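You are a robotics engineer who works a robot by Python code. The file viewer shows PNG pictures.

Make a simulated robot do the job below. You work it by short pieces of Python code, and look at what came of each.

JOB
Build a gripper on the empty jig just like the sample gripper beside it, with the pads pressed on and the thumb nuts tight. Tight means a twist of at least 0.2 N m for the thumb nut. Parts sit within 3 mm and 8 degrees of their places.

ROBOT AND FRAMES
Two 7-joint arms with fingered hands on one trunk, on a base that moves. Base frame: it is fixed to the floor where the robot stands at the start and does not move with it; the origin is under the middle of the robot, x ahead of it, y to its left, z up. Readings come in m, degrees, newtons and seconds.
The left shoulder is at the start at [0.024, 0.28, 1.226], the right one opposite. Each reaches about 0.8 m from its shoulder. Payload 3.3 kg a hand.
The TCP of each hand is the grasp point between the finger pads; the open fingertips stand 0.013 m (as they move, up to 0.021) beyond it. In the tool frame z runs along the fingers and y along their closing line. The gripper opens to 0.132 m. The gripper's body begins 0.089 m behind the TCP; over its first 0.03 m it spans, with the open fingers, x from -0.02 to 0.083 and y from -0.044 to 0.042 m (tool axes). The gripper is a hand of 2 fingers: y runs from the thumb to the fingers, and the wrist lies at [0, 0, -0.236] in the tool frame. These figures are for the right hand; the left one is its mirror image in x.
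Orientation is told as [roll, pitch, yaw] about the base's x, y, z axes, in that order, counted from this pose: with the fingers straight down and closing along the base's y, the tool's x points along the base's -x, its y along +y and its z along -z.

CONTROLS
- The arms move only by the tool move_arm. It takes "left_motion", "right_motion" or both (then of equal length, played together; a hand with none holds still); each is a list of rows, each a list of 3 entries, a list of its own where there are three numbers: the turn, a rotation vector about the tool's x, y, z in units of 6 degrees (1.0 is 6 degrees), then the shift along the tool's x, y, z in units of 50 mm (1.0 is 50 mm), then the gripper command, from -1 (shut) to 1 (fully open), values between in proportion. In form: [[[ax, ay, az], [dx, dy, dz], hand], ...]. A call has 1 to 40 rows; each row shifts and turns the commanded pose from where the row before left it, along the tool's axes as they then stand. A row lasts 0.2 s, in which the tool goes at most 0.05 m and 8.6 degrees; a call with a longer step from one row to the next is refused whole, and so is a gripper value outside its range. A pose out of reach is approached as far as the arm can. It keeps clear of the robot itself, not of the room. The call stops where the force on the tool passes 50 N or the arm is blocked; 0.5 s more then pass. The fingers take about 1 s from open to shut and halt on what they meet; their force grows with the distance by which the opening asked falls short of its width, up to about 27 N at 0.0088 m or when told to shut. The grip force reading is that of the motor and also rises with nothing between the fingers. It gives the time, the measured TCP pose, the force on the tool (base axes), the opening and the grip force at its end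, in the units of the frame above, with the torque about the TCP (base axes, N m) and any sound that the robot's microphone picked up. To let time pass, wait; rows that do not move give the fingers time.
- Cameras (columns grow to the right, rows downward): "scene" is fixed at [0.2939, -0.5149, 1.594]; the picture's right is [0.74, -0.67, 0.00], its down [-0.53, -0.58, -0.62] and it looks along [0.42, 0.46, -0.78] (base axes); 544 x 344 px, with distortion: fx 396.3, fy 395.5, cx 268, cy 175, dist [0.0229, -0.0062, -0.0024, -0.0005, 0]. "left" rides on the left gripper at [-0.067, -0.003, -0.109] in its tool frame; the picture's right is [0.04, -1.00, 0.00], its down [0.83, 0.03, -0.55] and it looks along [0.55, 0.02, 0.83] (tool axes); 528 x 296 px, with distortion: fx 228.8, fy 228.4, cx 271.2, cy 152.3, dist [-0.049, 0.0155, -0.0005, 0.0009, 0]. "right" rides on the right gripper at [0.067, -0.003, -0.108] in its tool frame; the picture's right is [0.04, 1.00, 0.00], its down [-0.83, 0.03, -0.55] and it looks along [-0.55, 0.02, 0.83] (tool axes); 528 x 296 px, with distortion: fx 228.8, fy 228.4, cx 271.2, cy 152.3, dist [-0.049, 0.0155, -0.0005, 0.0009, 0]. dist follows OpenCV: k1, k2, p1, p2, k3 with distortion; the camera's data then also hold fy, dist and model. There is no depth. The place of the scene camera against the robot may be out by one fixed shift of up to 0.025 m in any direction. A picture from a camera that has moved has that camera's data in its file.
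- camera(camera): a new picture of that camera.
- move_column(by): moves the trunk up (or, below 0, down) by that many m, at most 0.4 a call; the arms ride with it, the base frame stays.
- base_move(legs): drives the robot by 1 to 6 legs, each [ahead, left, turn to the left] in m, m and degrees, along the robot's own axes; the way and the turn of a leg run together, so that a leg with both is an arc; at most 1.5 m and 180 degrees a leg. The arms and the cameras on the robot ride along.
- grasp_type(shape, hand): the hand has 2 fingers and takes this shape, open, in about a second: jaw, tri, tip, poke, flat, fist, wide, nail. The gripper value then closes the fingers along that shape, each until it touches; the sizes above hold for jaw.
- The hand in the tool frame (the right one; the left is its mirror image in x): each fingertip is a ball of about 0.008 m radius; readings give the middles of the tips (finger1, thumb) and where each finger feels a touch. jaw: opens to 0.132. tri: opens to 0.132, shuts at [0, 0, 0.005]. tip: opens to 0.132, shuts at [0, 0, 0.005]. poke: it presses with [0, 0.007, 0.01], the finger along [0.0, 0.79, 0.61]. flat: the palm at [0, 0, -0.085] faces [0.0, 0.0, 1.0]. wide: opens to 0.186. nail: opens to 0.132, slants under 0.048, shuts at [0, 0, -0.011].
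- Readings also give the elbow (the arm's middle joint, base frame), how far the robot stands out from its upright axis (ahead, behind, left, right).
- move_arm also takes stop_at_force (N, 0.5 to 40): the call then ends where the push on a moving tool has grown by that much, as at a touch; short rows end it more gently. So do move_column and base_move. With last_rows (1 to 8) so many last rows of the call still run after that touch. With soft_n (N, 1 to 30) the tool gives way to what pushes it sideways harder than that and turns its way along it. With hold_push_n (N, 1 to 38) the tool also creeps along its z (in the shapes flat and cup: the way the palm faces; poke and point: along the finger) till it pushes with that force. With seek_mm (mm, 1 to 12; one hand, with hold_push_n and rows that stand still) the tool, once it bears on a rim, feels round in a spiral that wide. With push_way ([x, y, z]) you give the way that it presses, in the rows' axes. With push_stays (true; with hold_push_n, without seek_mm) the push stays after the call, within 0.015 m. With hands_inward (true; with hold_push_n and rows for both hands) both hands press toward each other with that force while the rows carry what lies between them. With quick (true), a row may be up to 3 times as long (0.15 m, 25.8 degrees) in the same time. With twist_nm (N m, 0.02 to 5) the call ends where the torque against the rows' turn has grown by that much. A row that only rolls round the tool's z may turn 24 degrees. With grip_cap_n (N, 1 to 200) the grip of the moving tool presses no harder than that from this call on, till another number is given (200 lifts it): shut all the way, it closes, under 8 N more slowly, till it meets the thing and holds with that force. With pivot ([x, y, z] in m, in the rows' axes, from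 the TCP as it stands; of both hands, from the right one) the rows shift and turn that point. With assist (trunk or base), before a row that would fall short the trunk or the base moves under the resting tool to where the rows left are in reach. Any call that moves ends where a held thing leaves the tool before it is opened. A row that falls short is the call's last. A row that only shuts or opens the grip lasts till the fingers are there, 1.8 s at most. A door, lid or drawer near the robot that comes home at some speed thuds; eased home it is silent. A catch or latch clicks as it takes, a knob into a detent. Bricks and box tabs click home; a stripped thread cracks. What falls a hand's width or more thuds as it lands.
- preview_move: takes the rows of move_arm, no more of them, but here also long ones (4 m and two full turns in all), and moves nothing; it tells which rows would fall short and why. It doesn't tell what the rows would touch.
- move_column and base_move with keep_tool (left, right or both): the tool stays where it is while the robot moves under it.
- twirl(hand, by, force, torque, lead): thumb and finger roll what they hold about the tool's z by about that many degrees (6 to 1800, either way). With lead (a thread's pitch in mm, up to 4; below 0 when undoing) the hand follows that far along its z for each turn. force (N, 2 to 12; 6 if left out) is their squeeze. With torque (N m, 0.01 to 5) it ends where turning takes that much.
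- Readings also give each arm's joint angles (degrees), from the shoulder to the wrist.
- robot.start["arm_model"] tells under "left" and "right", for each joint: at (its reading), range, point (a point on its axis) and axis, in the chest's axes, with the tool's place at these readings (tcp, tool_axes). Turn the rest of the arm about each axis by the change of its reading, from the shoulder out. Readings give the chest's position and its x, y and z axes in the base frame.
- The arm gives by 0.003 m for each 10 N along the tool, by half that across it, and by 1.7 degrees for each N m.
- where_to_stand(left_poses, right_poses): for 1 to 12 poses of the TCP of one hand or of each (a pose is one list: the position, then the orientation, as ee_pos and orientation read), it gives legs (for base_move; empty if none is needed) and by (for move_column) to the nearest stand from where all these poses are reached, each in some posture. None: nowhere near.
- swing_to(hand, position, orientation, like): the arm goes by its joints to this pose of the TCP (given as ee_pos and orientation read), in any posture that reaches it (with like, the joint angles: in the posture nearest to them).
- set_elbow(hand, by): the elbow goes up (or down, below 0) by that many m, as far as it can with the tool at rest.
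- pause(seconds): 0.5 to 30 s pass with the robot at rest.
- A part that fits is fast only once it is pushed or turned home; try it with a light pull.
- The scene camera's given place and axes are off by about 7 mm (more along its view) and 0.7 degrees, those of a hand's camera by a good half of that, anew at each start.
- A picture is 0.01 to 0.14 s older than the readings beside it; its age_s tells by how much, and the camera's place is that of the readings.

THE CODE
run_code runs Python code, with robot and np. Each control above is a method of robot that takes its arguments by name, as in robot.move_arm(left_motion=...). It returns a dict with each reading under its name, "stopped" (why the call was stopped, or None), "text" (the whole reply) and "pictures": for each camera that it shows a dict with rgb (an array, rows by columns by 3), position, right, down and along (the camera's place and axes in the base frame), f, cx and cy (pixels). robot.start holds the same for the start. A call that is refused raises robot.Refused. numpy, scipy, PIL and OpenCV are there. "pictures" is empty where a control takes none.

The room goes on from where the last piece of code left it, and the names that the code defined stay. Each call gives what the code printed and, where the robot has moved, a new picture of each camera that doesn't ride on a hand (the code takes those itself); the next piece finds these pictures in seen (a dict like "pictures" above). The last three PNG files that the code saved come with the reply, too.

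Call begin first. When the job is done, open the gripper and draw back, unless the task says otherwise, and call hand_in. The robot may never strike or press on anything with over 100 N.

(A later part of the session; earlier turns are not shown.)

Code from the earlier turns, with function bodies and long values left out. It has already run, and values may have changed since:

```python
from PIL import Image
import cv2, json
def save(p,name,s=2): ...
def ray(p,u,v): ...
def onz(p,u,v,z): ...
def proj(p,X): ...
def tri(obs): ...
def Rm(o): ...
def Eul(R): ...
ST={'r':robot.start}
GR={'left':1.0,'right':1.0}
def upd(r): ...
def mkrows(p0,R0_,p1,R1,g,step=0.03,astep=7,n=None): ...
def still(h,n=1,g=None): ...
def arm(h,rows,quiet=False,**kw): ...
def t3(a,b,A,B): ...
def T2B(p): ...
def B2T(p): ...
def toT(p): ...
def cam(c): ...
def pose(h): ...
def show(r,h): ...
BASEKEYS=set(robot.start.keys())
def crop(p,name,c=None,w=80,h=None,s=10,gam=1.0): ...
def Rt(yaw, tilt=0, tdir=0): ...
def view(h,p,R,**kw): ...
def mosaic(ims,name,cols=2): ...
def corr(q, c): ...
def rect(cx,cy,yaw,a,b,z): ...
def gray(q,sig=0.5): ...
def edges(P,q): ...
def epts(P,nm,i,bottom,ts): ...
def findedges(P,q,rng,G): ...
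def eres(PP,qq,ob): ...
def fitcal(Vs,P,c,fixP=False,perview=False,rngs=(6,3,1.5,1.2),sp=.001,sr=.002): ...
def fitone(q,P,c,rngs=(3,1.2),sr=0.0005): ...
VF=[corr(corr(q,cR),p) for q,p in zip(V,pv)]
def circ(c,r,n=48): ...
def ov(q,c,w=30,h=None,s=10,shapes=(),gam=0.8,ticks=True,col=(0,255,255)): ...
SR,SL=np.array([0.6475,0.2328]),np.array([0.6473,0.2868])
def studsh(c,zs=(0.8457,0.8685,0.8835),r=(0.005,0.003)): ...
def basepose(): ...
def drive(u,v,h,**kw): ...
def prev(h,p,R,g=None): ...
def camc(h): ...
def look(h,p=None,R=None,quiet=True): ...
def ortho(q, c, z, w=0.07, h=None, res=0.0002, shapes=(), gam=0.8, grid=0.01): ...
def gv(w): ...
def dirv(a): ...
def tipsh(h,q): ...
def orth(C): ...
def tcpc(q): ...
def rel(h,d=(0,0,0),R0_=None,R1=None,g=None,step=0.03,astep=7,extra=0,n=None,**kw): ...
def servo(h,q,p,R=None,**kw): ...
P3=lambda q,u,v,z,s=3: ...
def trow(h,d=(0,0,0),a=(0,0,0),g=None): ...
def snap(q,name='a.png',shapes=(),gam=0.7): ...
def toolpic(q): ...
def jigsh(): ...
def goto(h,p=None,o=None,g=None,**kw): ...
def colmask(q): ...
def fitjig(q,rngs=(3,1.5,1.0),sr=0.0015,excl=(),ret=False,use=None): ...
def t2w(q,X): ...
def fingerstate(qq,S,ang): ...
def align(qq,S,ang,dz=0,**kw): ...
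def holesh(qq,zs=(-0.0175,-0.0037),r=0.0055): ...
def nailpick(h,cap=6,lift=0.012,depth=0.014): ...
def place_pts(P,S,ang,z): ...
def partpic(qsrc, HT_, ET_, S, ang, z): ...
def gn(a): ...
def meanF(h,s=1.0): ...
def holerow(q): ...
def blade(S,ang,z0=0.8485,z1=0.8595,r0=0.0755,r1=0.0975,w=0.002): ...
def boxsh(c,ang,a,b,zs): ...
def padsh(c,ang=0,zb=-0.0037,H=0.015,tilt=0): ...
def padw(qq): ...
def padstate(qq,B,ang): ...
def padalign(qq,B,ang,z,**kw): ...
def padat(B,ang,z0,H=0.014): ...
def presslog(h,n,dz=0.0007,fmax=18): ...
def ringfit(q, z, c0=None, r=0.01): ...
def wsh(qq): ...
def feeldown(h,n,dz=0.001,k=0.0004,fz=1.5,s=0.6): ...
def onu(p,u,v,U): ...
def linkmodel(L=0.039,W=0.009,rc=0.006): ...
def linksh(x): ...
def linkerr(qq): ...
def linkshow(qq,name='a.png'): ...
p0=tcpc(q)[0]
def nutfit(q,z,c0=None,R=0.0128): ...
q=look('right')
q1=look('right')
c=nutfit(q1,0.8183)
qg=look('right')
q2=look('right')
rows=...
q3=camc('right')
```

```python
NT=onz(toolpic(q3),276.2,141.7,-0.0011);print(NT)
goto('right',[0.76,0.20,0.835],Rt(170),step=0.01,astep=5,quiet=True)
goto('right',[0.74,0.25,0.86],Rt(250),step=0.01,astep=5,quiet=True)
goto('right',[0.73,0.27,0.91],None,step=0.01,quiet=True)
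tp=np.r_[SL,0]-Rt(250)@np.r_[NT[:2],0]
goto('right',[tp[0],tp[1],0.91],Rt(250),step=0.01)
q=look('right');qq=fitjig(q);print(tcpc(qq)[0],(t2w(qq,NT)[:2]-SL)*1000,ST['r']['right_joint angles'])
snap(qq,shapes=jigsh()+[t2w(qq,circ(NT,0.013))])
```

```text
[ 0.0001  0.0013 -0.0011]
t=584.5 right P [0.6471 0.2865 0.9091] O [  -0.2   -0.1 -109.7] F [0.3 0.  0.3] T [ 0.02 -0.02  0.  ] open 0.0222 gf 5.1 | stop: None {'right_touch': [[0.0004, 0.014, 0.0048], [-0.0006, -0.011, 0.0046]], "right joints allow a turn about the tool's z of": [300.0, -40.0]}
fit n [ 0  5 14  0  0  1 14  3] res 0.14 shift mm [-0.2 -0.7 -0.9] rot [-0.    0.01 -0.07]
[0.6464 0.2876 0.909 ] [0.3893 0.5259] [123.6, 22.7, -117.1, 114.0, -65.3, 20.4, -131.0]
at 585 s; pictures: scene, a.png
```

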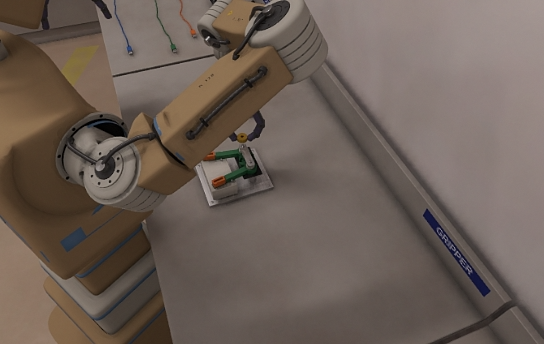

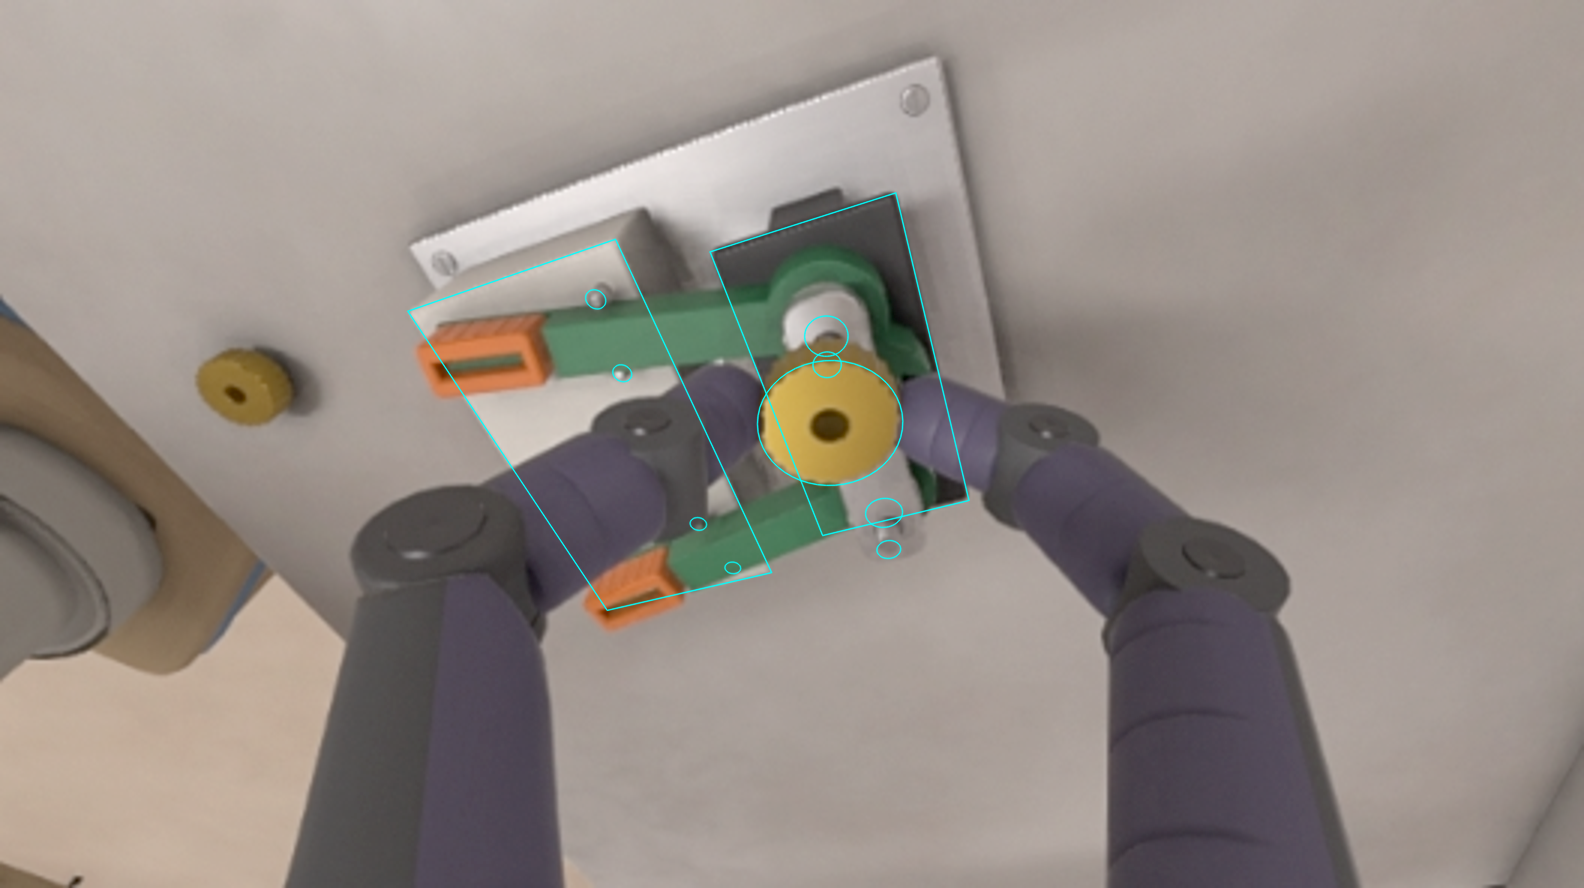

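```python
def nuterr(qq,S):
    p,R=tcpc(qq);c=t2w(qq,[NT[0],NT[1],NT[2]+0.0163]);e=c[:2]-S;print('nut bottom z',c[2].round(4),'err mm',(e*1000).round(2),'ori',Eul(R).round(2));return e
e=nuterr(qq,SL)
rel('right',[-e[0],-e[1],-0.0075],step=0.0015,quiet=True)
q=look('right');qq=fitjig(q);e=nuterr(qq,SL)
if np.linalg.norm(e)>0.0005:
    rel('right',[-e[0]*0.7,-e[1]*0.7,-0.0008],n=2,quiet=True);q=look('right');qq=fitjig(q);e=nuterr(qq,SL)
A_=ov(qq,(273,138),w=45,h=45,s=8,gam=0.8)
r=rel('right',[0,0,-0.008],step=0.0006,stop_at_force=2)
F=meanF('right');print(F);q=camc('right');qq=fitjig(q);e=nuterr(qq,SL)
mosaic([A_,ov(qq,(273,138),w=45,h=45,s=8,gam=0.8,shapes=[t2w(qq,circ(NT,0.013))])],'m.png')
```

```text
nut bottom z 0.8938 err mm [0.33 0.56] ori [  -0.22    0.03 -109.67]
fit n [ 1  5 14  0  0  1 13  3] res 0.16 shift mm [ 0.6 -0.8 -1.7] rot [ 0.    0.01 -0.23]
nut bottom z 0.8856 err mm [-0.68 -0.2 ] ori [  -0.28    0.03 -109.63]
fit n [ 0  5 14  0  0  1 14  2] res 0.17 shift mm [-0.3  0.6 -1.1] rot [-0.    0.01 -0.09]
nut bottom z 0.8844 err mm [-0.16  0.02] ori [  -0.21   -0.01 -109.66]
t=591.1 right P [0.646  0.2865 0.8931] O [  -0.2   -0.1 -109.7] F [ 1.4 -1.9 -0.5] T [-0.01  0.01 -0.02] open 0.0221 gf 6.3 | stop: stopped in row 12 (right hand): the force on the tool changed by as much as was asked; the commanded pose now lies on the row's line, as far along as the tool got {'right_touch': [[-0.0006, 0.0152, 0.005], [-0.001, -0.0101, 0.0048]], "right joints allow a turn about the tool's z of": [300.0, -40.0], 'stopped in row 12 (right hand)': "the force on the tool changed by as much as was asked; the commanded pose now lies on the row's line, as far along as the tool got"}
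[ 1.7064 -1.5136 -0.88  ]
fit n [ 0  6 14  0  0  1 14  2] res 0.17 shift mm [ 0.6 -0.5 -1.2] rot [-0.    0.01 -0.17]
nut bottom z 0.8776 err mm [-0.45  0.66] ori [  -0.35   -0.02 -109.6 ]
at 592 s; pictures: scene, m.png
```

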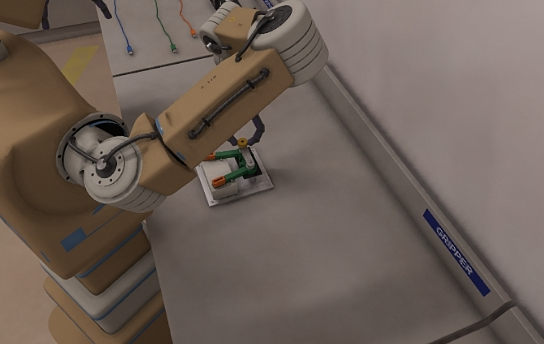

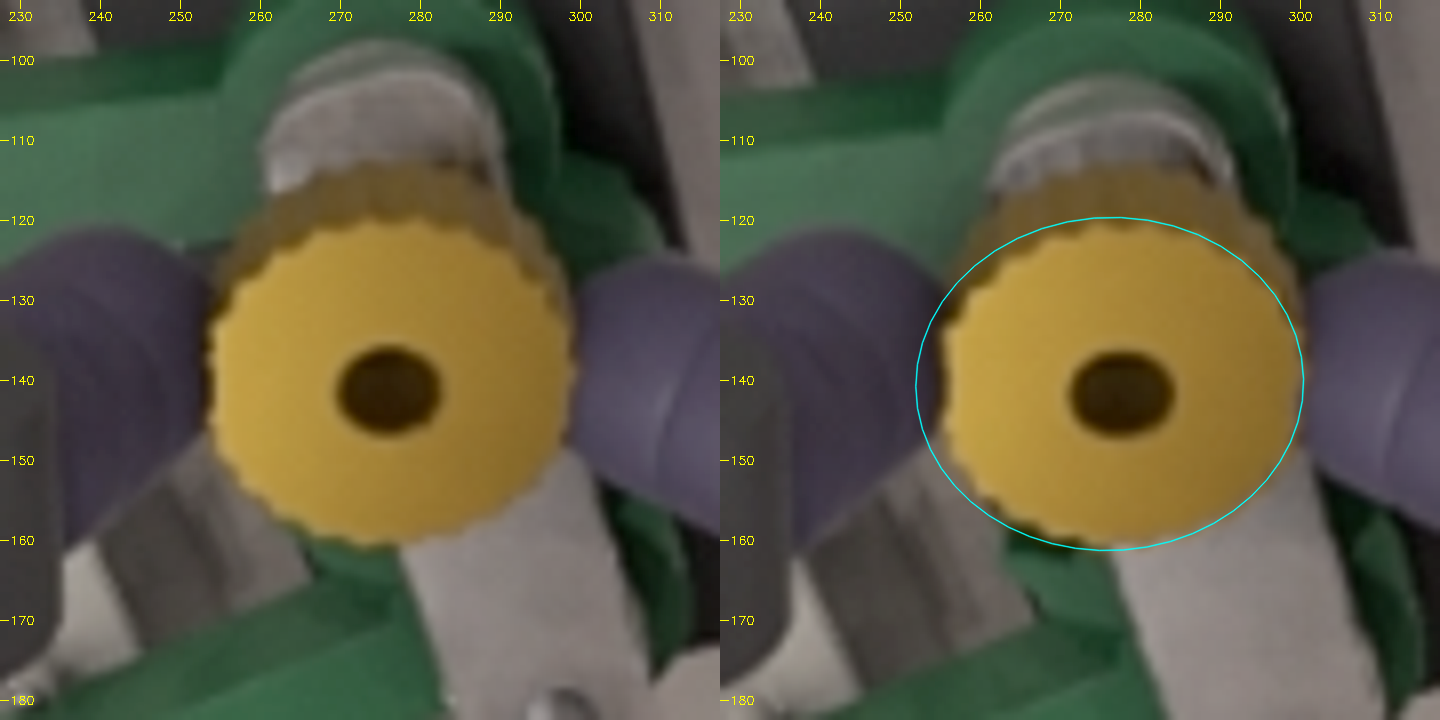

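```python
rel('right',[0.0006,-0.0006,0],quiet=True)
feeldown('right',6,dz=0.0005,fz=1.2,s=1.0)
q=look('right');qq=fitjig(q);e=nuterr(qq,SL);show(ST['r'],'right')
mosaic([ov(qq,(273,138),w=45,h=45,s=8,gam=0.8,shapes=[t2w(qq,circ(NT,0.013))])],'m.png',1)
```

```text
F [-0.1  -0.94 -1.72] P [0.6464 0.2865 0.8934]
F [-2.13 -0.3  -0.02] P [0.6474 0.2866 0.893 ]
F [-0.92  0.92  0.18] P [0.6472 0.2861 0.893 ]
F [ 1.05 -0.36  2.29] P [0.6472 0.287  0.891 ]
fit n [ 0  6 14  0  0  1 13  2] res 0.17 shift mm [ 0.9 -0.7 -1.1] rot [-0.    0.01 -0.17]
nut bottom z 0.8769 err mm [0.13 0.3 ] ori [  -0.24   -0.05 -109.65]
t=598.6 right P [0.6472 0.287  0.891 ] O [  -0.3   -0.1 -109.7] F [ 0.9 -1.3  2.7] T [ 0.01  0.01 -0.02] open 0.0217 gf 6.0 | stop: None {'left_mean force': [-0.04, 0.04, -0.45], 'right_mean force': [0.65, -0.66, 2.1], 'right_touch': [[-0.0004, 0.0141, 0.0051], [-0.0015, -0.0109, 0.005]]}
at 599 s; pictures: scene, m.png
```

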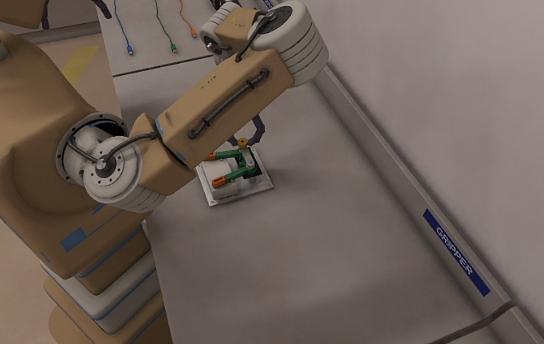

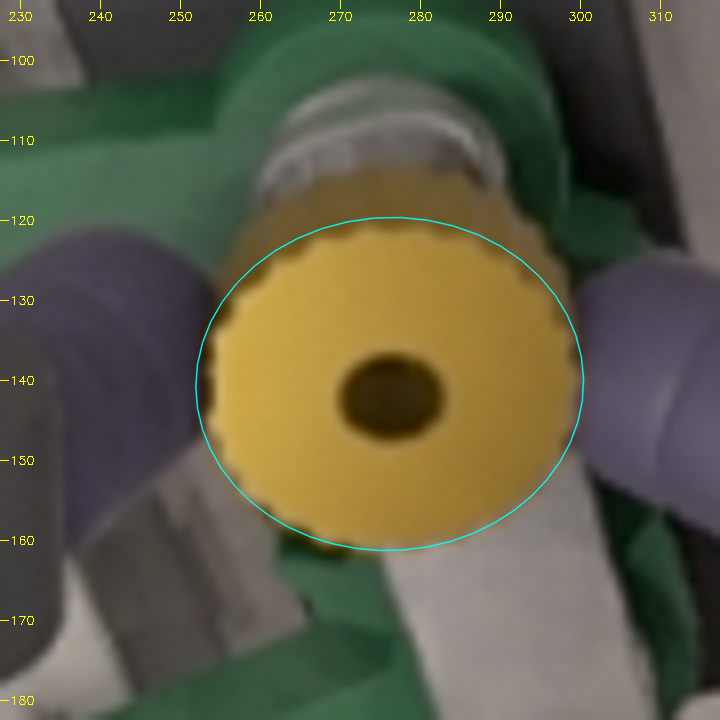

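```python
r=upd(robot.twirl(hand='right',by=360,force=6,torque=0.08,lead=1.0));print(r['text'])
q=look('right');qq=fitjig(q);print(tcpc(qq)[0],Eul(tcpc(qq)[1]));c=nutfit(qq,0.8925,[*SL,0]);print(c)
snap(qq)
```

```text
time: 617.9
left_ee_pos: [0.5757, 0.5088, 1.0507]
left_orientation: [0.3, 0.3, 69.6]
left_ft_force: [0.2, 1.2, -1.4]
left_mean force: [0.07, 0.12, -0.15]
left_wrist_torque: [-0.01, -0.02, 0.04]
left_opening: 0.1322
left_finger_force: 0.1
left_shape: jaw
left_fingertips: [[-0.0001, 0.0746, 0.0052], [0.0, -0.0749, 0.005]]
left_joint angles: [155.6, 41.3, -123.6, 122.1, -77.8, 44.5, -47.8]
left_elbow: [0.3954, 0.6343, 1.3478]
right_ee_pos: [0.7076, 0.0315, 0.8919]
right_orientation: [-0.2, -0.2, 48.7]
right_ft_force: [-0.2, 0.8, -0.4]
right_mean force: [0.64, -0.08, -0.13]
right_wrist_torque: [0.02, -0.01, -0.03]
right_opening: 0.0305
right_finger_force: 0.0
right_shape: tip
right_fingertips: [[-0.0003, 0.0239, 0.0051], [0.0, -0.0248, 0.005]]
right_joint angles: [106.5, 26.2, -96.7, 111.7, -84.8, 11.3, 45.6]
right_elbow: [0.6721, -0.1711, 1.2117]
trunk travel left (down, up): [-0.429, 0.332]
robot x, y, heading: [0.3217, 0.1631, 8.8]
stands out: [0.41, 0.304, 0.527, 0.441]
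chest position: [0.3338, 0.1656, 1.1469]
chest axes: [[0.987, 0.1549, -0.044], [-0.155, 0.9879, -0.0005], [0.0434, 0.0073, 0.999]]
fingers rolled: 360.0
strokes: 3
fit n [0 9 0 4 0 5 6 6] res 0.16 shift mm [ 0.4 -0.6 -0.4] rot [0.   0.01 0.  ]
[0.6471 0.2874 0.8926] [-0.0333 -0.2308 69.8241]
[0.6474 0.2871 0.8925]
at 618 s; pictures: scene, a.png
```

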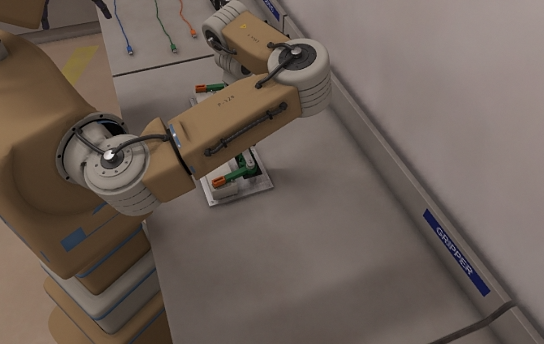

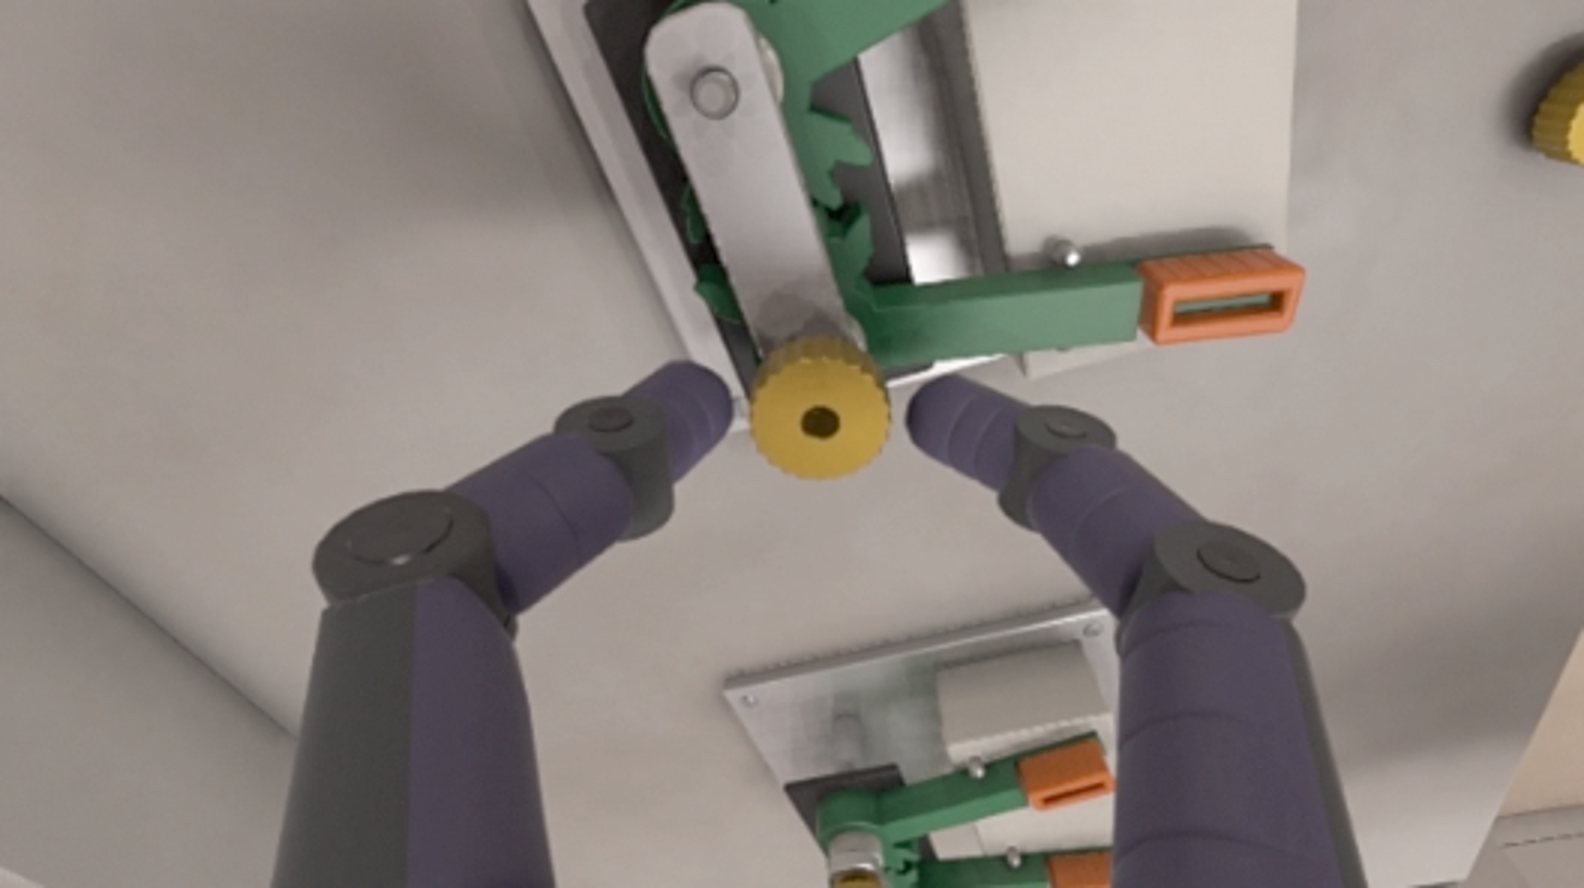

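```python
def tw(**kw):
    r=upd(robot.twirl(hand='right',**kw));show(r,'right');GR['right']=gv(r['right_opening']);return r
r=tw(by=1080,force=6,torque=0.08,lead=1.0)
q=look('right');qq=fitjig(q);print(tcpc(qq)[0],Eul(tcpc(qq)[1]))
def nutz(qq,S):
    c=nutfit(qq,0.891,[*S,0]);o=qq['position'];d=c-o
    t=((np.array(S)-o[:2])@d[:2])/(d[:2]@d[:2]);X=o+t*d;print('nut top z',X[2].round(4),'side err mm',(np.linalg.norm(X[:2]-S)*1000).round(2));return X[2]
nutz(qq,SL)
snap(qq)
```

```text
t=687.6 right P [0.6476 0.2874 0.8867] O [-0.3 -0.8 69.2] F [ 0.4  0.1 -0.2] T [-0.01  0.01  0.01] open 0.0303 gf 0.1 | stop: None {'left_mean force': [0.07, -0.06, 0.12], 'right_mean force': [0.57, 0.37, 0.15], 'fingers rolled': 1080.0, 'strokes': 8}
fit n [0 7 0 6 0 6 6 5] res 0.21 shift mm [ 0.3 -1.  -0.1] rot [0.   0.01 0.01]
[0.6469 0.2877 0.8878] [-0.1865 -0.6955 69.2165]
nut top z 0.8903 side err mm 0.09
at 688 s; pictures: scene, a.png
```

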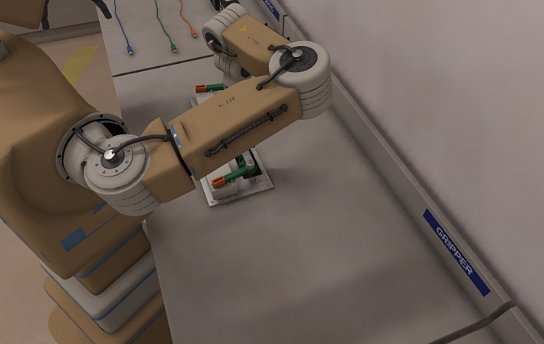

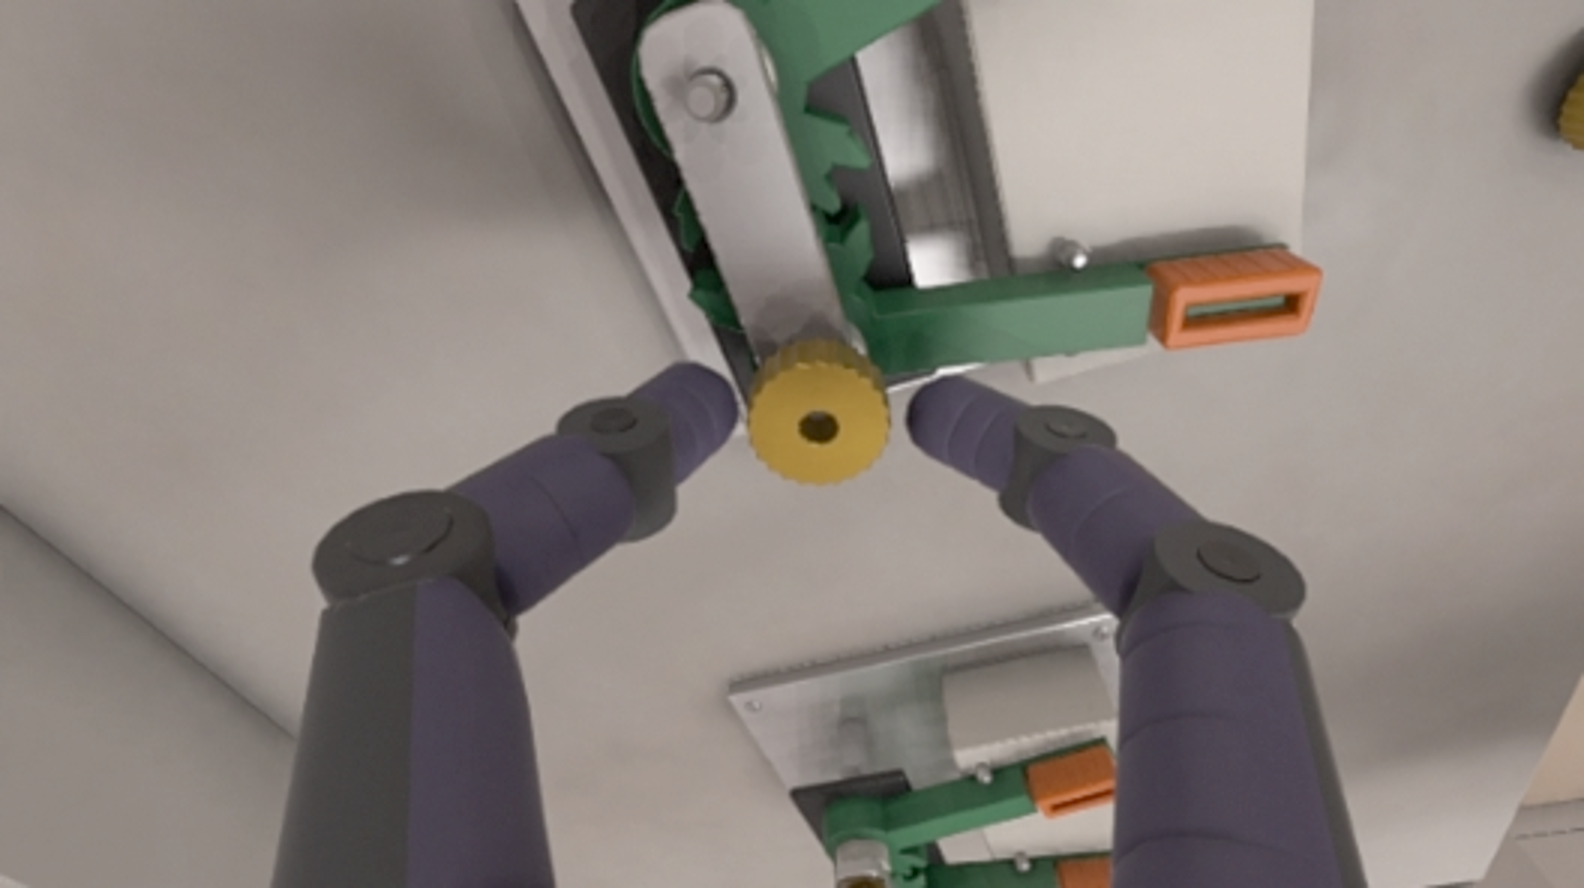

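```python
print('sample nut',tri([(VF[0],1519/3-.33,582/3-.33),(VF[4],872-528,574-296),(VF[7],563-528,795-592)]))
rel('right',[0,0,0.0015],quiet=True)
r=tw(by=720,force=6,torque=0.08,lead=1.0);print(r['text'][-200:])
q=look('right');qq=fitjig(q);print(tcpc(qq)[0],Eul(tcpc(qq)[1]));nutz(qq,SL)
mosaic([ov(qq,(273,138),w=60,h=45,s=8,gam=0.8)],'m.png',1)
```

```text
sample nut (array([0.6967, 0.4936, 0.8889]), [1.8, 0.8, 1.9])
t=733.5 right P [0.6473 0.2833 0.8856] O [  0.2  -0.2 -98.3] F [0.1 0.5 0. ] T [-0.06  0.01 -0.01] open 0.0296 gf 0.2 | stop: the twist at the wrist rose to the torque asked for {'left_mean force': [0.06, 0.07, 0.02], 'right_mean force': [0.1, -0.2, 0.07], 'fingers rolled': 218.0, 'strokes': 6}
0.1656, 1.1467]
chest axes: [[0.987, 0.1549, -0.0441], [-0.155, 0.9879, -0.0005], [0.0434, 0.0074, 0.999]]
fingers rolled: 218.0
strokes: 6
stopped: the twist at the wrist rose to the torque asked for
fit n [ 0  5 12  0  0  1 14  5] res 0.15 shift mm [0.6 0.  0. ] rot [-0.    0.01 -0.19]
[0.6461 0.2855 0.887 ] [ -0.0069  -0.0407 -98.158 ]
nut top z 0.8895 side err mm 0.31
at 734 s; pictures: scene, m.png
```

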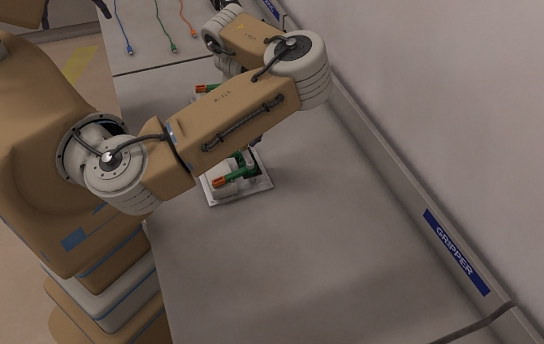

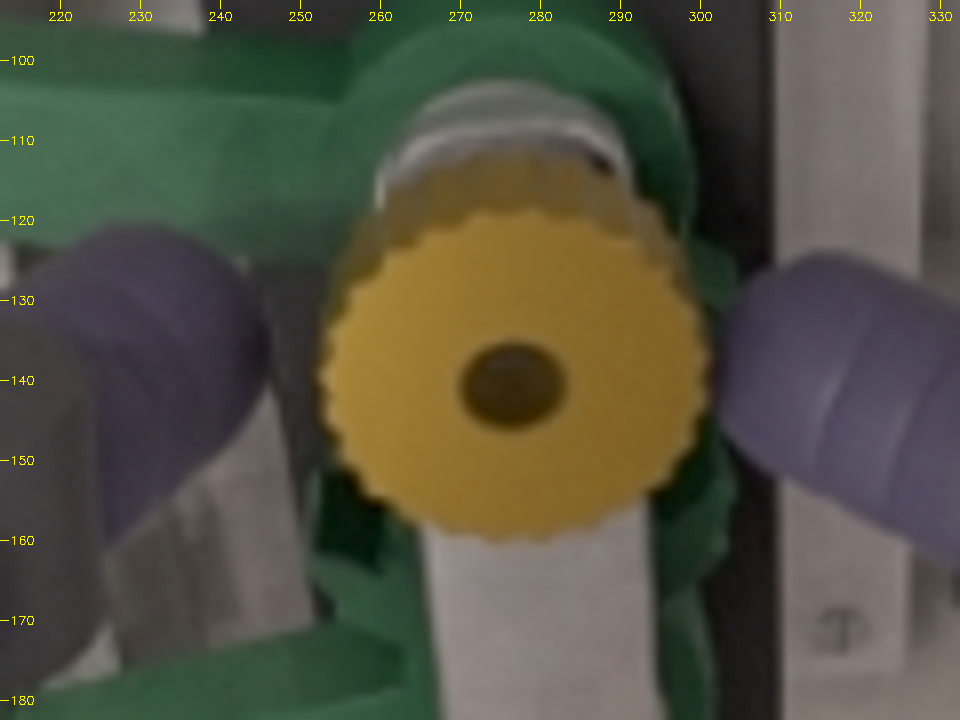

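```python
import inspect
print(pose('right'), GR)
print({k:v for k,v in ST['r'].items() if k not in ('pictures','text')})
```

```text
(array([0.6473, 0.2833, 0.8856]), array([[ 0.1444,  0.9895,  0.003 ],
       [ 0.9895, -0.1443, -0.004 ],
       [-0.0035,  0.0035, -1.    ]])) {'left': 1.0, 'right': -0.5515151515151515}
{'stopped': None, 'time': 734.0, 'left_ee_pos': [0.5757, 0.5088, 1.0507], 'left_orientation': [0.3, 0.3, 69.6], 'left_ft_force': [0.2, 0.0, -0.2], 'left_mean force': [-0.64, 0.42, -0.16], 'left_wrist_torque': [-0.02, 0.0, 0.0], 'left_opening': 0.1322, 'left_finger_force': 0.0, 'left_shape': 'jaw', 'left_fingertips': [[-0.0001, 0.0746, 0.0052], [0.0, -0.0749, 0.005]], 'left_joint angles': [155.7, 41.3, -123.6, 122.0, -77.8, 44.5, -47.8], 'left_elbow': [0.3954, 0.6343, 1.3478], 'right_ee_pos': [0.706, 0.0288, 0.8856], 'right_orientation': [0.2, -0.2, -119.6], 'right_ft_force': [-0.2, -0.2, -0.6], 'right_mean force': [-0.03, 0.08, -0.38], 'right_wrist_torque': [0.0, 0.02, -0.02], 'right_opening': 0.0296, 'right_finger_force': 0.1, 'right_shape': 'tip', 'right_fingertips': [[0.0001, 0.0232, 0.0062], [0.0, -0.022, 0.0044]], 'right_joint angles': [110.3, 25.7, -103.2, 113.0, -79.0, 12.5, -144.8], 'right_elbow': [0.6679, -0.1683, 1.2248], 'trunk travel left (down, up)': [-0.429, 0.332], 'robot x, y, heading': [0.3217, 0.1631, 8.8], 'stands out': [0.421, 0.304, 0.527, 0.442], 'chest position': [0.3338, 0.1656, 1.1467], 'chest axes': [[0.987, 0.1549, -0.0441], [-0.155, 0.9879, -0.0005], [0.0434, 0.0074, 0.999]]}
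at 734 s; pictures: none, as the robot has not moved
```

```python
q=look('right')
qq=fitjig(q)
print(tcpc(qq))
nutz(qq,SL)
from PIL import Image
Image.fromarray(q['rgb']).resize((1056,592),Image.LANCZOS).save('r.png')
s=robot.camera(camera='scene')['pictures']['scene']
Image.fromarray(s['rgb']).resize((1088,688),Image.LANCZOS).save('s.png')
```

```text
fit n [ 0  5 13  0  0  1 14  5] res 0.17 shift mm [ 0.6  0.  -0. ] rot [-0.    0.01 -0.19]
(array([0.6461, 0.2855, 0.887 ]), array([[ 0.1418,  0.9899, -0.0003],
       [ 0.9899, -0.1418, -0.0007],
       [-0.0007, -0.0002, -1.    ]]))
nut top z 0.8895 side err mm 0.31
at 735 s; pictures: scene, r.png, s.png
```

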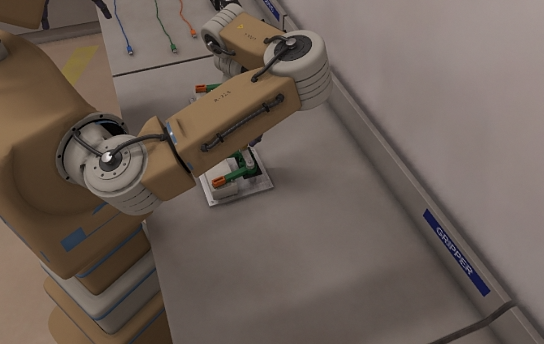

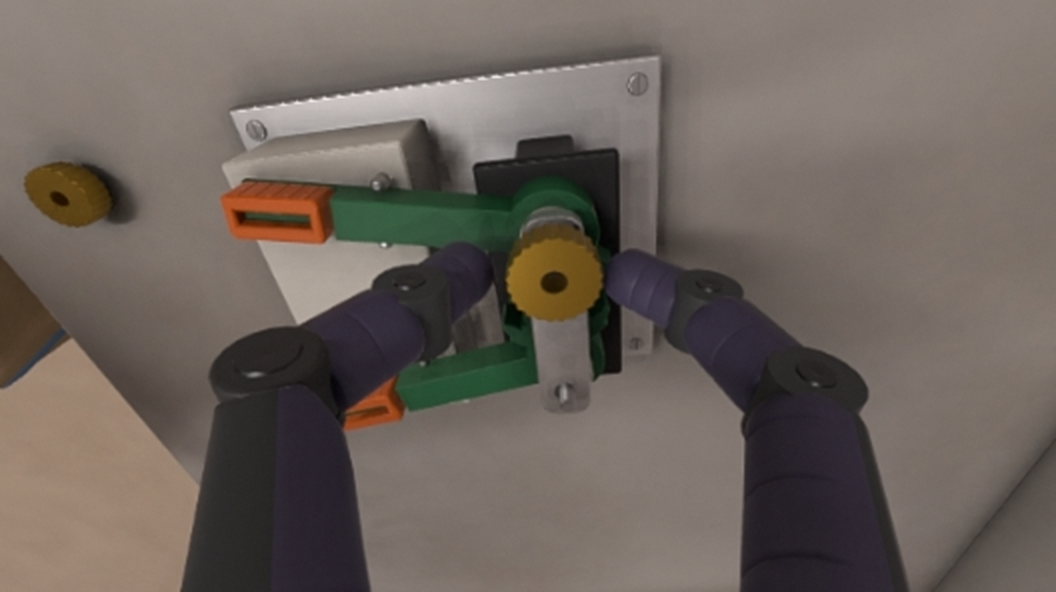

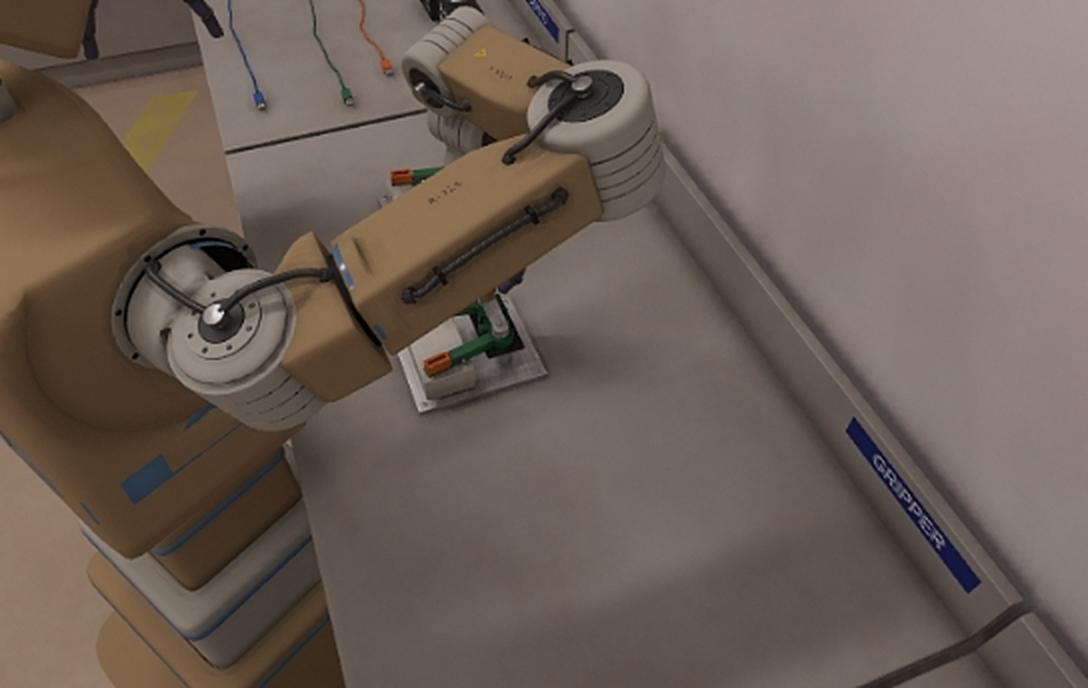

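```python
servo('right',qq,[SL[0],SL[1],0.8882])
qq=fitjig(look('right'));print(tcpc(qq)[0])
def TQ(h='right',n=6):
    ts=[]
    for i in range(n):
        r=upd(robot.pause(seconds=0.5));ts.append(B2T(r[h+'_wrist_torque']))
    ts=np.array(ts);return ts.mean(0),ts.std(0)
print(TQ(), meanF('right'))
```

```text
servo d(mm) [1.2 1.3 1.2]
t=735.0 right P [0.6473 0.2847 0.8891] O [  0.2  -0.2 -98.3] F [-0.3 -0.9 -1. ] T [ 0.02 -0.    0.  ] open 0.0296 gf 0.0 | stop: None {"right joints allow a turn about the tool's z of": [310.0, -30.0]}
fit n [ 0  5 14  0  0  1 13  5] res 0.15 shift mm [-0.8  0.3 -1.9] rot [ 0.    0.01 -0.24]
[0.6467 0.2866 0.889 ]
(array([-0.011 ,  0.019 ,  0.0033]), array([0.0192, 0.0321, 0.018 ])) [ 0.1627 -0.0868 -0.08  ]
at 740 s; pictures: scene
```

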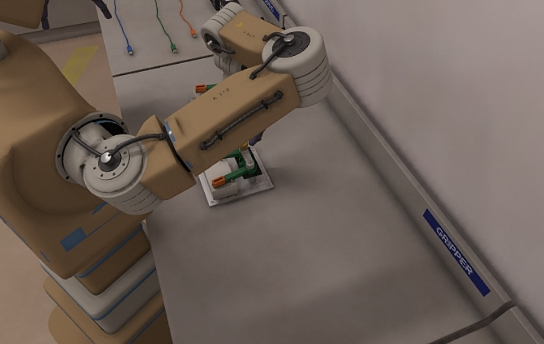

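```python
rel('right',[0.0004,0,-0.0012],quiet=True)
r=arm('right',still('right',6,-1),grip_cap_n=24)
print(r['right_fingertips'],TQ(n=3),meanF('right'))
for i in range(3):
    r=arm('right',[trow('right',a=(0,0,2))]*2,twist_nm=0.3)
    t,s=TQ(n=4);print('  torque',t.round(3),s.round(3))
    if t[2]>0.26 or r['stopped']: break
```

```text
t=741.9 right P [0.6483 0.2857 0.8866] O [  0.2  -0.1 -98.3] F [ 0.6 -0.3 -0.3] T [ 0.01 -0.04 -0.02] open 0.021 gf 23.8 | stop: None {'left_mean force': [-0.06, -0.23, -0.13], 'right_mean force': [0.22, 0.09, 0.11], 'right_touch': [[0.0, 0.013, 0.0045], [-0.0001, -0.0128, 0.0039]], "right joints allow a turn about the tool's z of": [310.0, -30.0]}
[[0.0, 0.018, 0.0046], [0.0002, -0.0186, 0.0038]] (array([ 0.0221, -0.02  , -0.0333]), array([0.0197, 0.0138, 0.0125])) [ 0.12    0.1327 -0.02  ]
t=745.3 right P [0.6481 0.286  0.8866] O [   0.5    0.1 -102.4] F [ 1.1 -1.   0.5] T [-0.02 -0.04  0.07] open 0.0211 gf 24.1 | stop: None {'right_touch': [[-0.0006, 0.0131, 0.0057], [-0.0002, -0.0124, 0.0034]], "right joints allow a turn about the tool's z of": [310.0, -30.0]}
  torque [ 0.    -0.035  0.082] [0.01  0.006 0.016]
t=748.0 right P [0.6481 0.2859 0.8867] O [   0.3   -0.1 -106.1] F [ 0.1 -0.9  0.1] T [-0.03 -0.03  0.14] open 0.0211 gf 23.6 | stop: None {'right_touch': [[-0.0001, 0.0128, 0.004], [-0.0001, -0.0117, 0.0042]], "right joints allow a turn about the tool's z of": [310.0, -40.0]}
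  torque [-0.018 -0.002  0.122] [0.01  0.015 0.013]
t=750.8 right P [0.6481 0.286  0.8867] O [   0.4    0.3 -109.8] F [ 1.1 -1.3  0.2] T [-0.01 -0.04  0.14] open 0.0211 gf 23.7 | stop: None {'right_touch': [[0.0003, 0.0132, 0.0052], [-0.0006, -0.0114, 0.0039]], "right joints allow a turn about the tool's z of": [300.0, -40.0]}
  torque [-0.012 -0.018  0.118] [0.015 0.021 0.011]
at 753 s; pictures: scene
```

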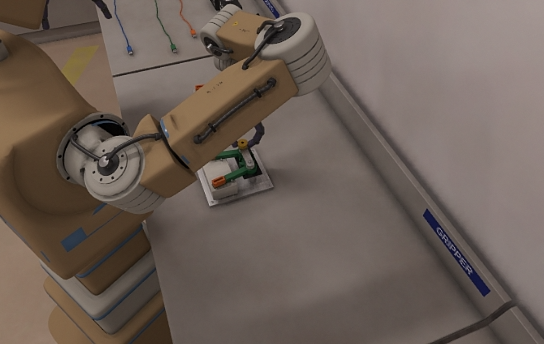

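```python
q0=look('right')
for i in range(5):
    r=arm('right',[trow('right',a=(0,0,2))]*3,twist_nm=0.2,quiet=True)
    t,s=TQ(n=4);print('yaw',Eul(pose('right')[1])[2].round(1),'torque',t.round(3),s.round(3),r['right_touch'],r['right_opening'],r['stopped'],r.get('heard'))
    if t[2]>0.27 or r['stopped']: break
q1=look('right')
a=[Image.fromarray(x['rgb']).crop((215,85,335,185)).resize((600,500),Image.LANCZOS) for x in (q0,q1)]
Image.fromarray(np.hstack([np.array(x) for x in a])).save('r.png')
```

```text
yaw -115.8 torque [0.011 0.007 0.145] [0.017 0.019 0.017] [[-0.0006, 0.0129, 0.0052], [-0.0007, -0.0124, 0.004]] 0.021 None None
yaw -122.2 torque [-0.016 -0.014  0.185] [0.016 0.004 0.026] [[0.0005, 0.0134, 0.0055], [0.0001, -0.0122, 0.0045]] 0.021 None None
yaw -128.0 torque [-0.027 -0.008  0.18 ] [0.018 0.029 0.007] [[-0.0003, 0.0127, 0.0048], [-0.0002, -0.0125, 0.0037]] 0.021 None None
yaw -133.5 torque [-0.038 -0.101  0.303] [0.013 0.025 0.029] [[-0.0023, 0.0141, 0.0074], [-0.0002, -0.0129, 0.0042]] 0.0211 None None
at 766 s; pictures: scene, r.png
```

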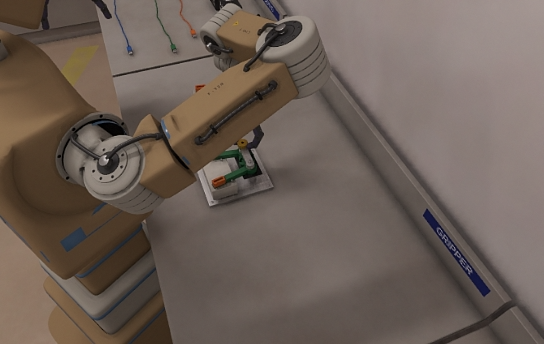

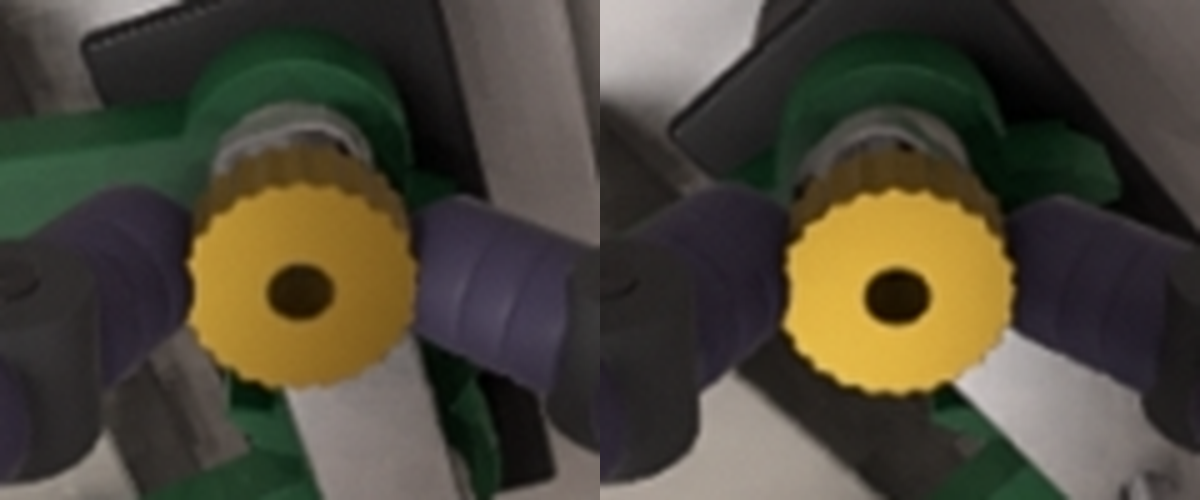

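```python
print(meanF('right'),ST['r'].get('right_touch'),ST['r']['right_fingertips'])
r=arm('right',[trow('right',a=(0,0,-2))]*1)
print(TQ(n=2))
r=arm('right',still('right',4,gv(0.036)))
r=rel('right',[0,0,0.002])
r=arm('right',[trow('right',a=(0,0,-10))]*6)
qq=fitjig(look('right'));print(tcpc(qq)[0],pose('right')[0]);nutz(qq,SL)
Image.fromarray(qq['rgb']).resize((1056,592),Image.LANCZOS).save('r.png')
```

```text
[-0.5768  1.149   0.36  ] [[-0.0017, 0.0144, 0.0065], [-0.0005, -0.0125, 0.0043]] [[0.0001, 0.0165, 0.0048], [-0.0001, -0.0187, 0.0043]]
t=767.0 right P [0.6481 0.2852 0.8868] O [   0.2    0.4 -132.2] F [-0.6  1.  -0.2] T [-0.11 -0.12  0.2 ] open 0.0211 gf 23.8 | stop: None {'right_touch': [[-0.0012, 0.0135, 0.0076], [0.0001, -0.013, 0.0043]], "right joints allow a turn about the tool's z of": [280.0, -60.0]}
(array([-0.0742, -0.0987,  0.14  ]), array([0.0142, 0.0324, 0.    ]))
t=769.5 right P [0.6485 0.2852 0.8866] O [   0.2    0.2 -132.2] F [-0.3  1.   0.3] T [0.03 0.01 0.01] open 0.0369 gf 0.0 | stop: None {'left_mean force': [-0.08, -0.11, 0.0], 'right_mean force': [-0.4, 0.16, -0.19], "right joints allow a turn about the tool's z of": [280.0, -60.0]}
t=770.0 right P [0.6498 0.2845 0.8879] O [   0.2    0.2 -132.1] F [-0.2  0.3  0. ] T [-0.02  0.03  0.  ] open 0.0369 gf 0.0 | stop: None {"right joints allow a turn about the tool's z of": [280.0, -60.0]}
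t=771.6 right P [0.6484 0.287  0.8893] O [  0.2   0.  -72.2] F [ 0.2 -0.8 -1.2] T [-0.02 -0.01  0.01] open 0.0369 gf 0.0 | stop: None {"right joints allow a turn about the tool's z of": [340.0, 0.0]}
fit n [ 0  3 14  0  0  3 11 10] res 0.16 shift mm [ 1.6 -1.3 -1.1] rot [ 0.01  0.02 -0.23]
[0.6477 0.2871 0.8893] [0.6484 0.287  0.8892]
nut top z 0.8898 side err mm 0.46
at 772 s; pictures: scene, r.png
```

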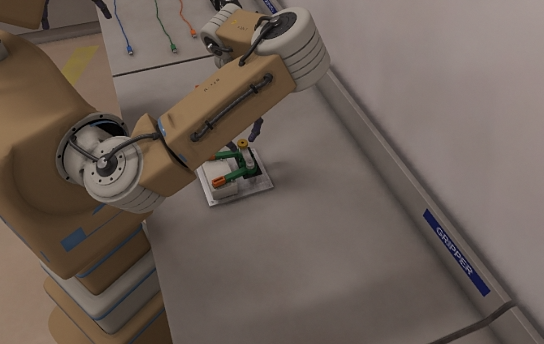

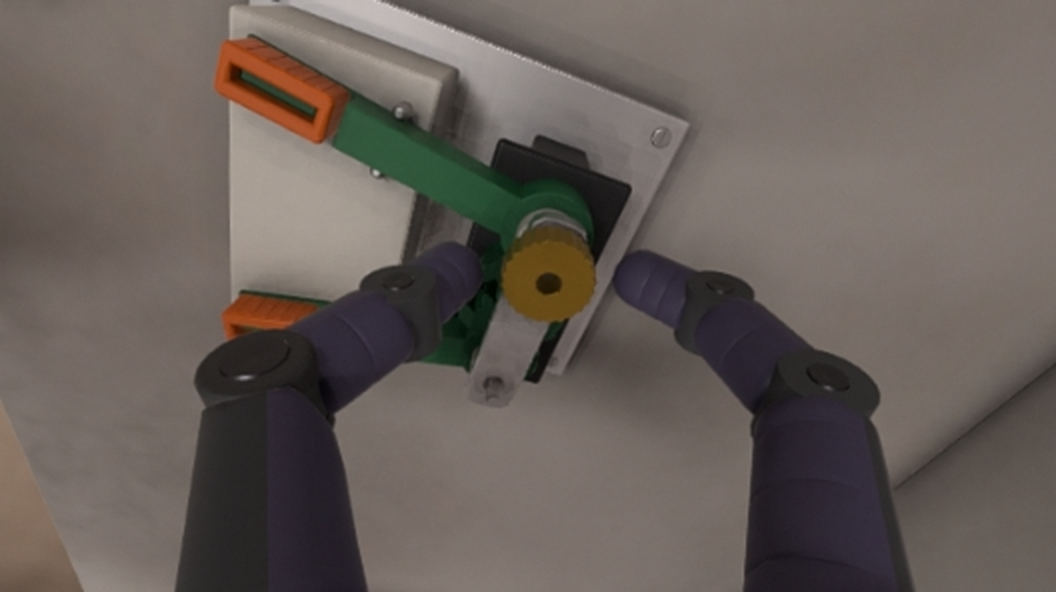

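```python
r=arm('right',still('right',6,-1),grip_cap_n=26)
def tighten(nsteps,target=0.29,da=2,k=3):
    for i in range(nsteps):
        r=arm('right',[trow('right',a=(0,0,da))]*k,twist_nm=0.35,quiet=True)
        t,s=TQ(n=4);print('yaw',Eul(pose('right')[1])[2].round(1),'torque',t.round(3),s.round(3),B2T(ST['r']['right_mean force']).round(1),r.get('right_touch'),r['right_opening'],r['stopped'],{k:v for k,v in r.items() if k not in BASEKEYS and 'touch' not in k and 'allow' not in k})
        if t[2]>target or r['stopped']: break
tighten(7)
```

```text
t=773.8 right P [0.6488 0.2859 0.8885] O [  0.1   0.  -72.4] F [-1.5  0.1  1.1] T [0.05 0.02 0.03] open 0.0226 gf 26.0 | stop: None {'left_mean force': [0.11, -0.1, 0.1], 'right_mean force': [-0.36, 0.08, 0.13], 'right_touch': [[-0.0001, 0.0126, 0.0032], [0.0, -0.0116, 0.004]], "right joints allow a turn about the tool's z of": [340.0, 0.0]}
yaw -77.7 torque [0.004 0.01  0.198] [0.013 0.022 0.013] [-2.   0.1  0. ] [[-0.0015, 0.0131, 0.0034], [0.0011, -0.013, 0.0042]] 0.0225 None {}
yaw -84.0 torque [-0.014 -0.011  0.21 ] [0.005 0.03  0.019] [ 0.2 -1.4 -0. ] [[-0.0013, 0.0126, 0.0043], [0.0011, -0.0128, 0.0043]] 0.0222 None {}
yaw -89.6 torque [-0.003 -0.033  0.24 ] [0.015 0.024 0.012] [ 1.1 -1.  -1.5] [[-0.0012, 0.0129, 0.0047], [0.0008, -0.0116, 0.0039]] 0.0212 None {}
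yaw -95.8 torque [ 0.016 -0.034  0.24 ] [0.023 0.014 0.012] [-0.3  2.5  0.3] [[-0.0012, 0.0129, 0.0044], [0.001, -0.0125, 0.0039]] 0.0215 None {}
yaw -101.7 torque [-0.02  -0.045  0.245] [0.021 0.009 0.009] [ 2.  -0.9  0.2] [[-0.0009, 0.0139, 0.0054], [0.0012, -0.0123, 0.0036]] 0.0215 None {}
yaw -108.4 torque [-0.041 -0.019  0.08 ] [0.007 0.015 0.027] [-2.5 -3.1 -1. ] [[0.001, 0.0125, 0.0053], [0.0009, -0.0118, 0.0042]] 0.0216 None {}
yaw -114.0 torque [-0.042 -0.022  0.165] [0.021 0.014 0.018] [-4.2 -5.2 -1. ] [[0.0009, 0.0132, 0.0035], [0.0019, -0.0126, 0.0043]] 0.0214 None {}
at 796 s; pictures: scene
```

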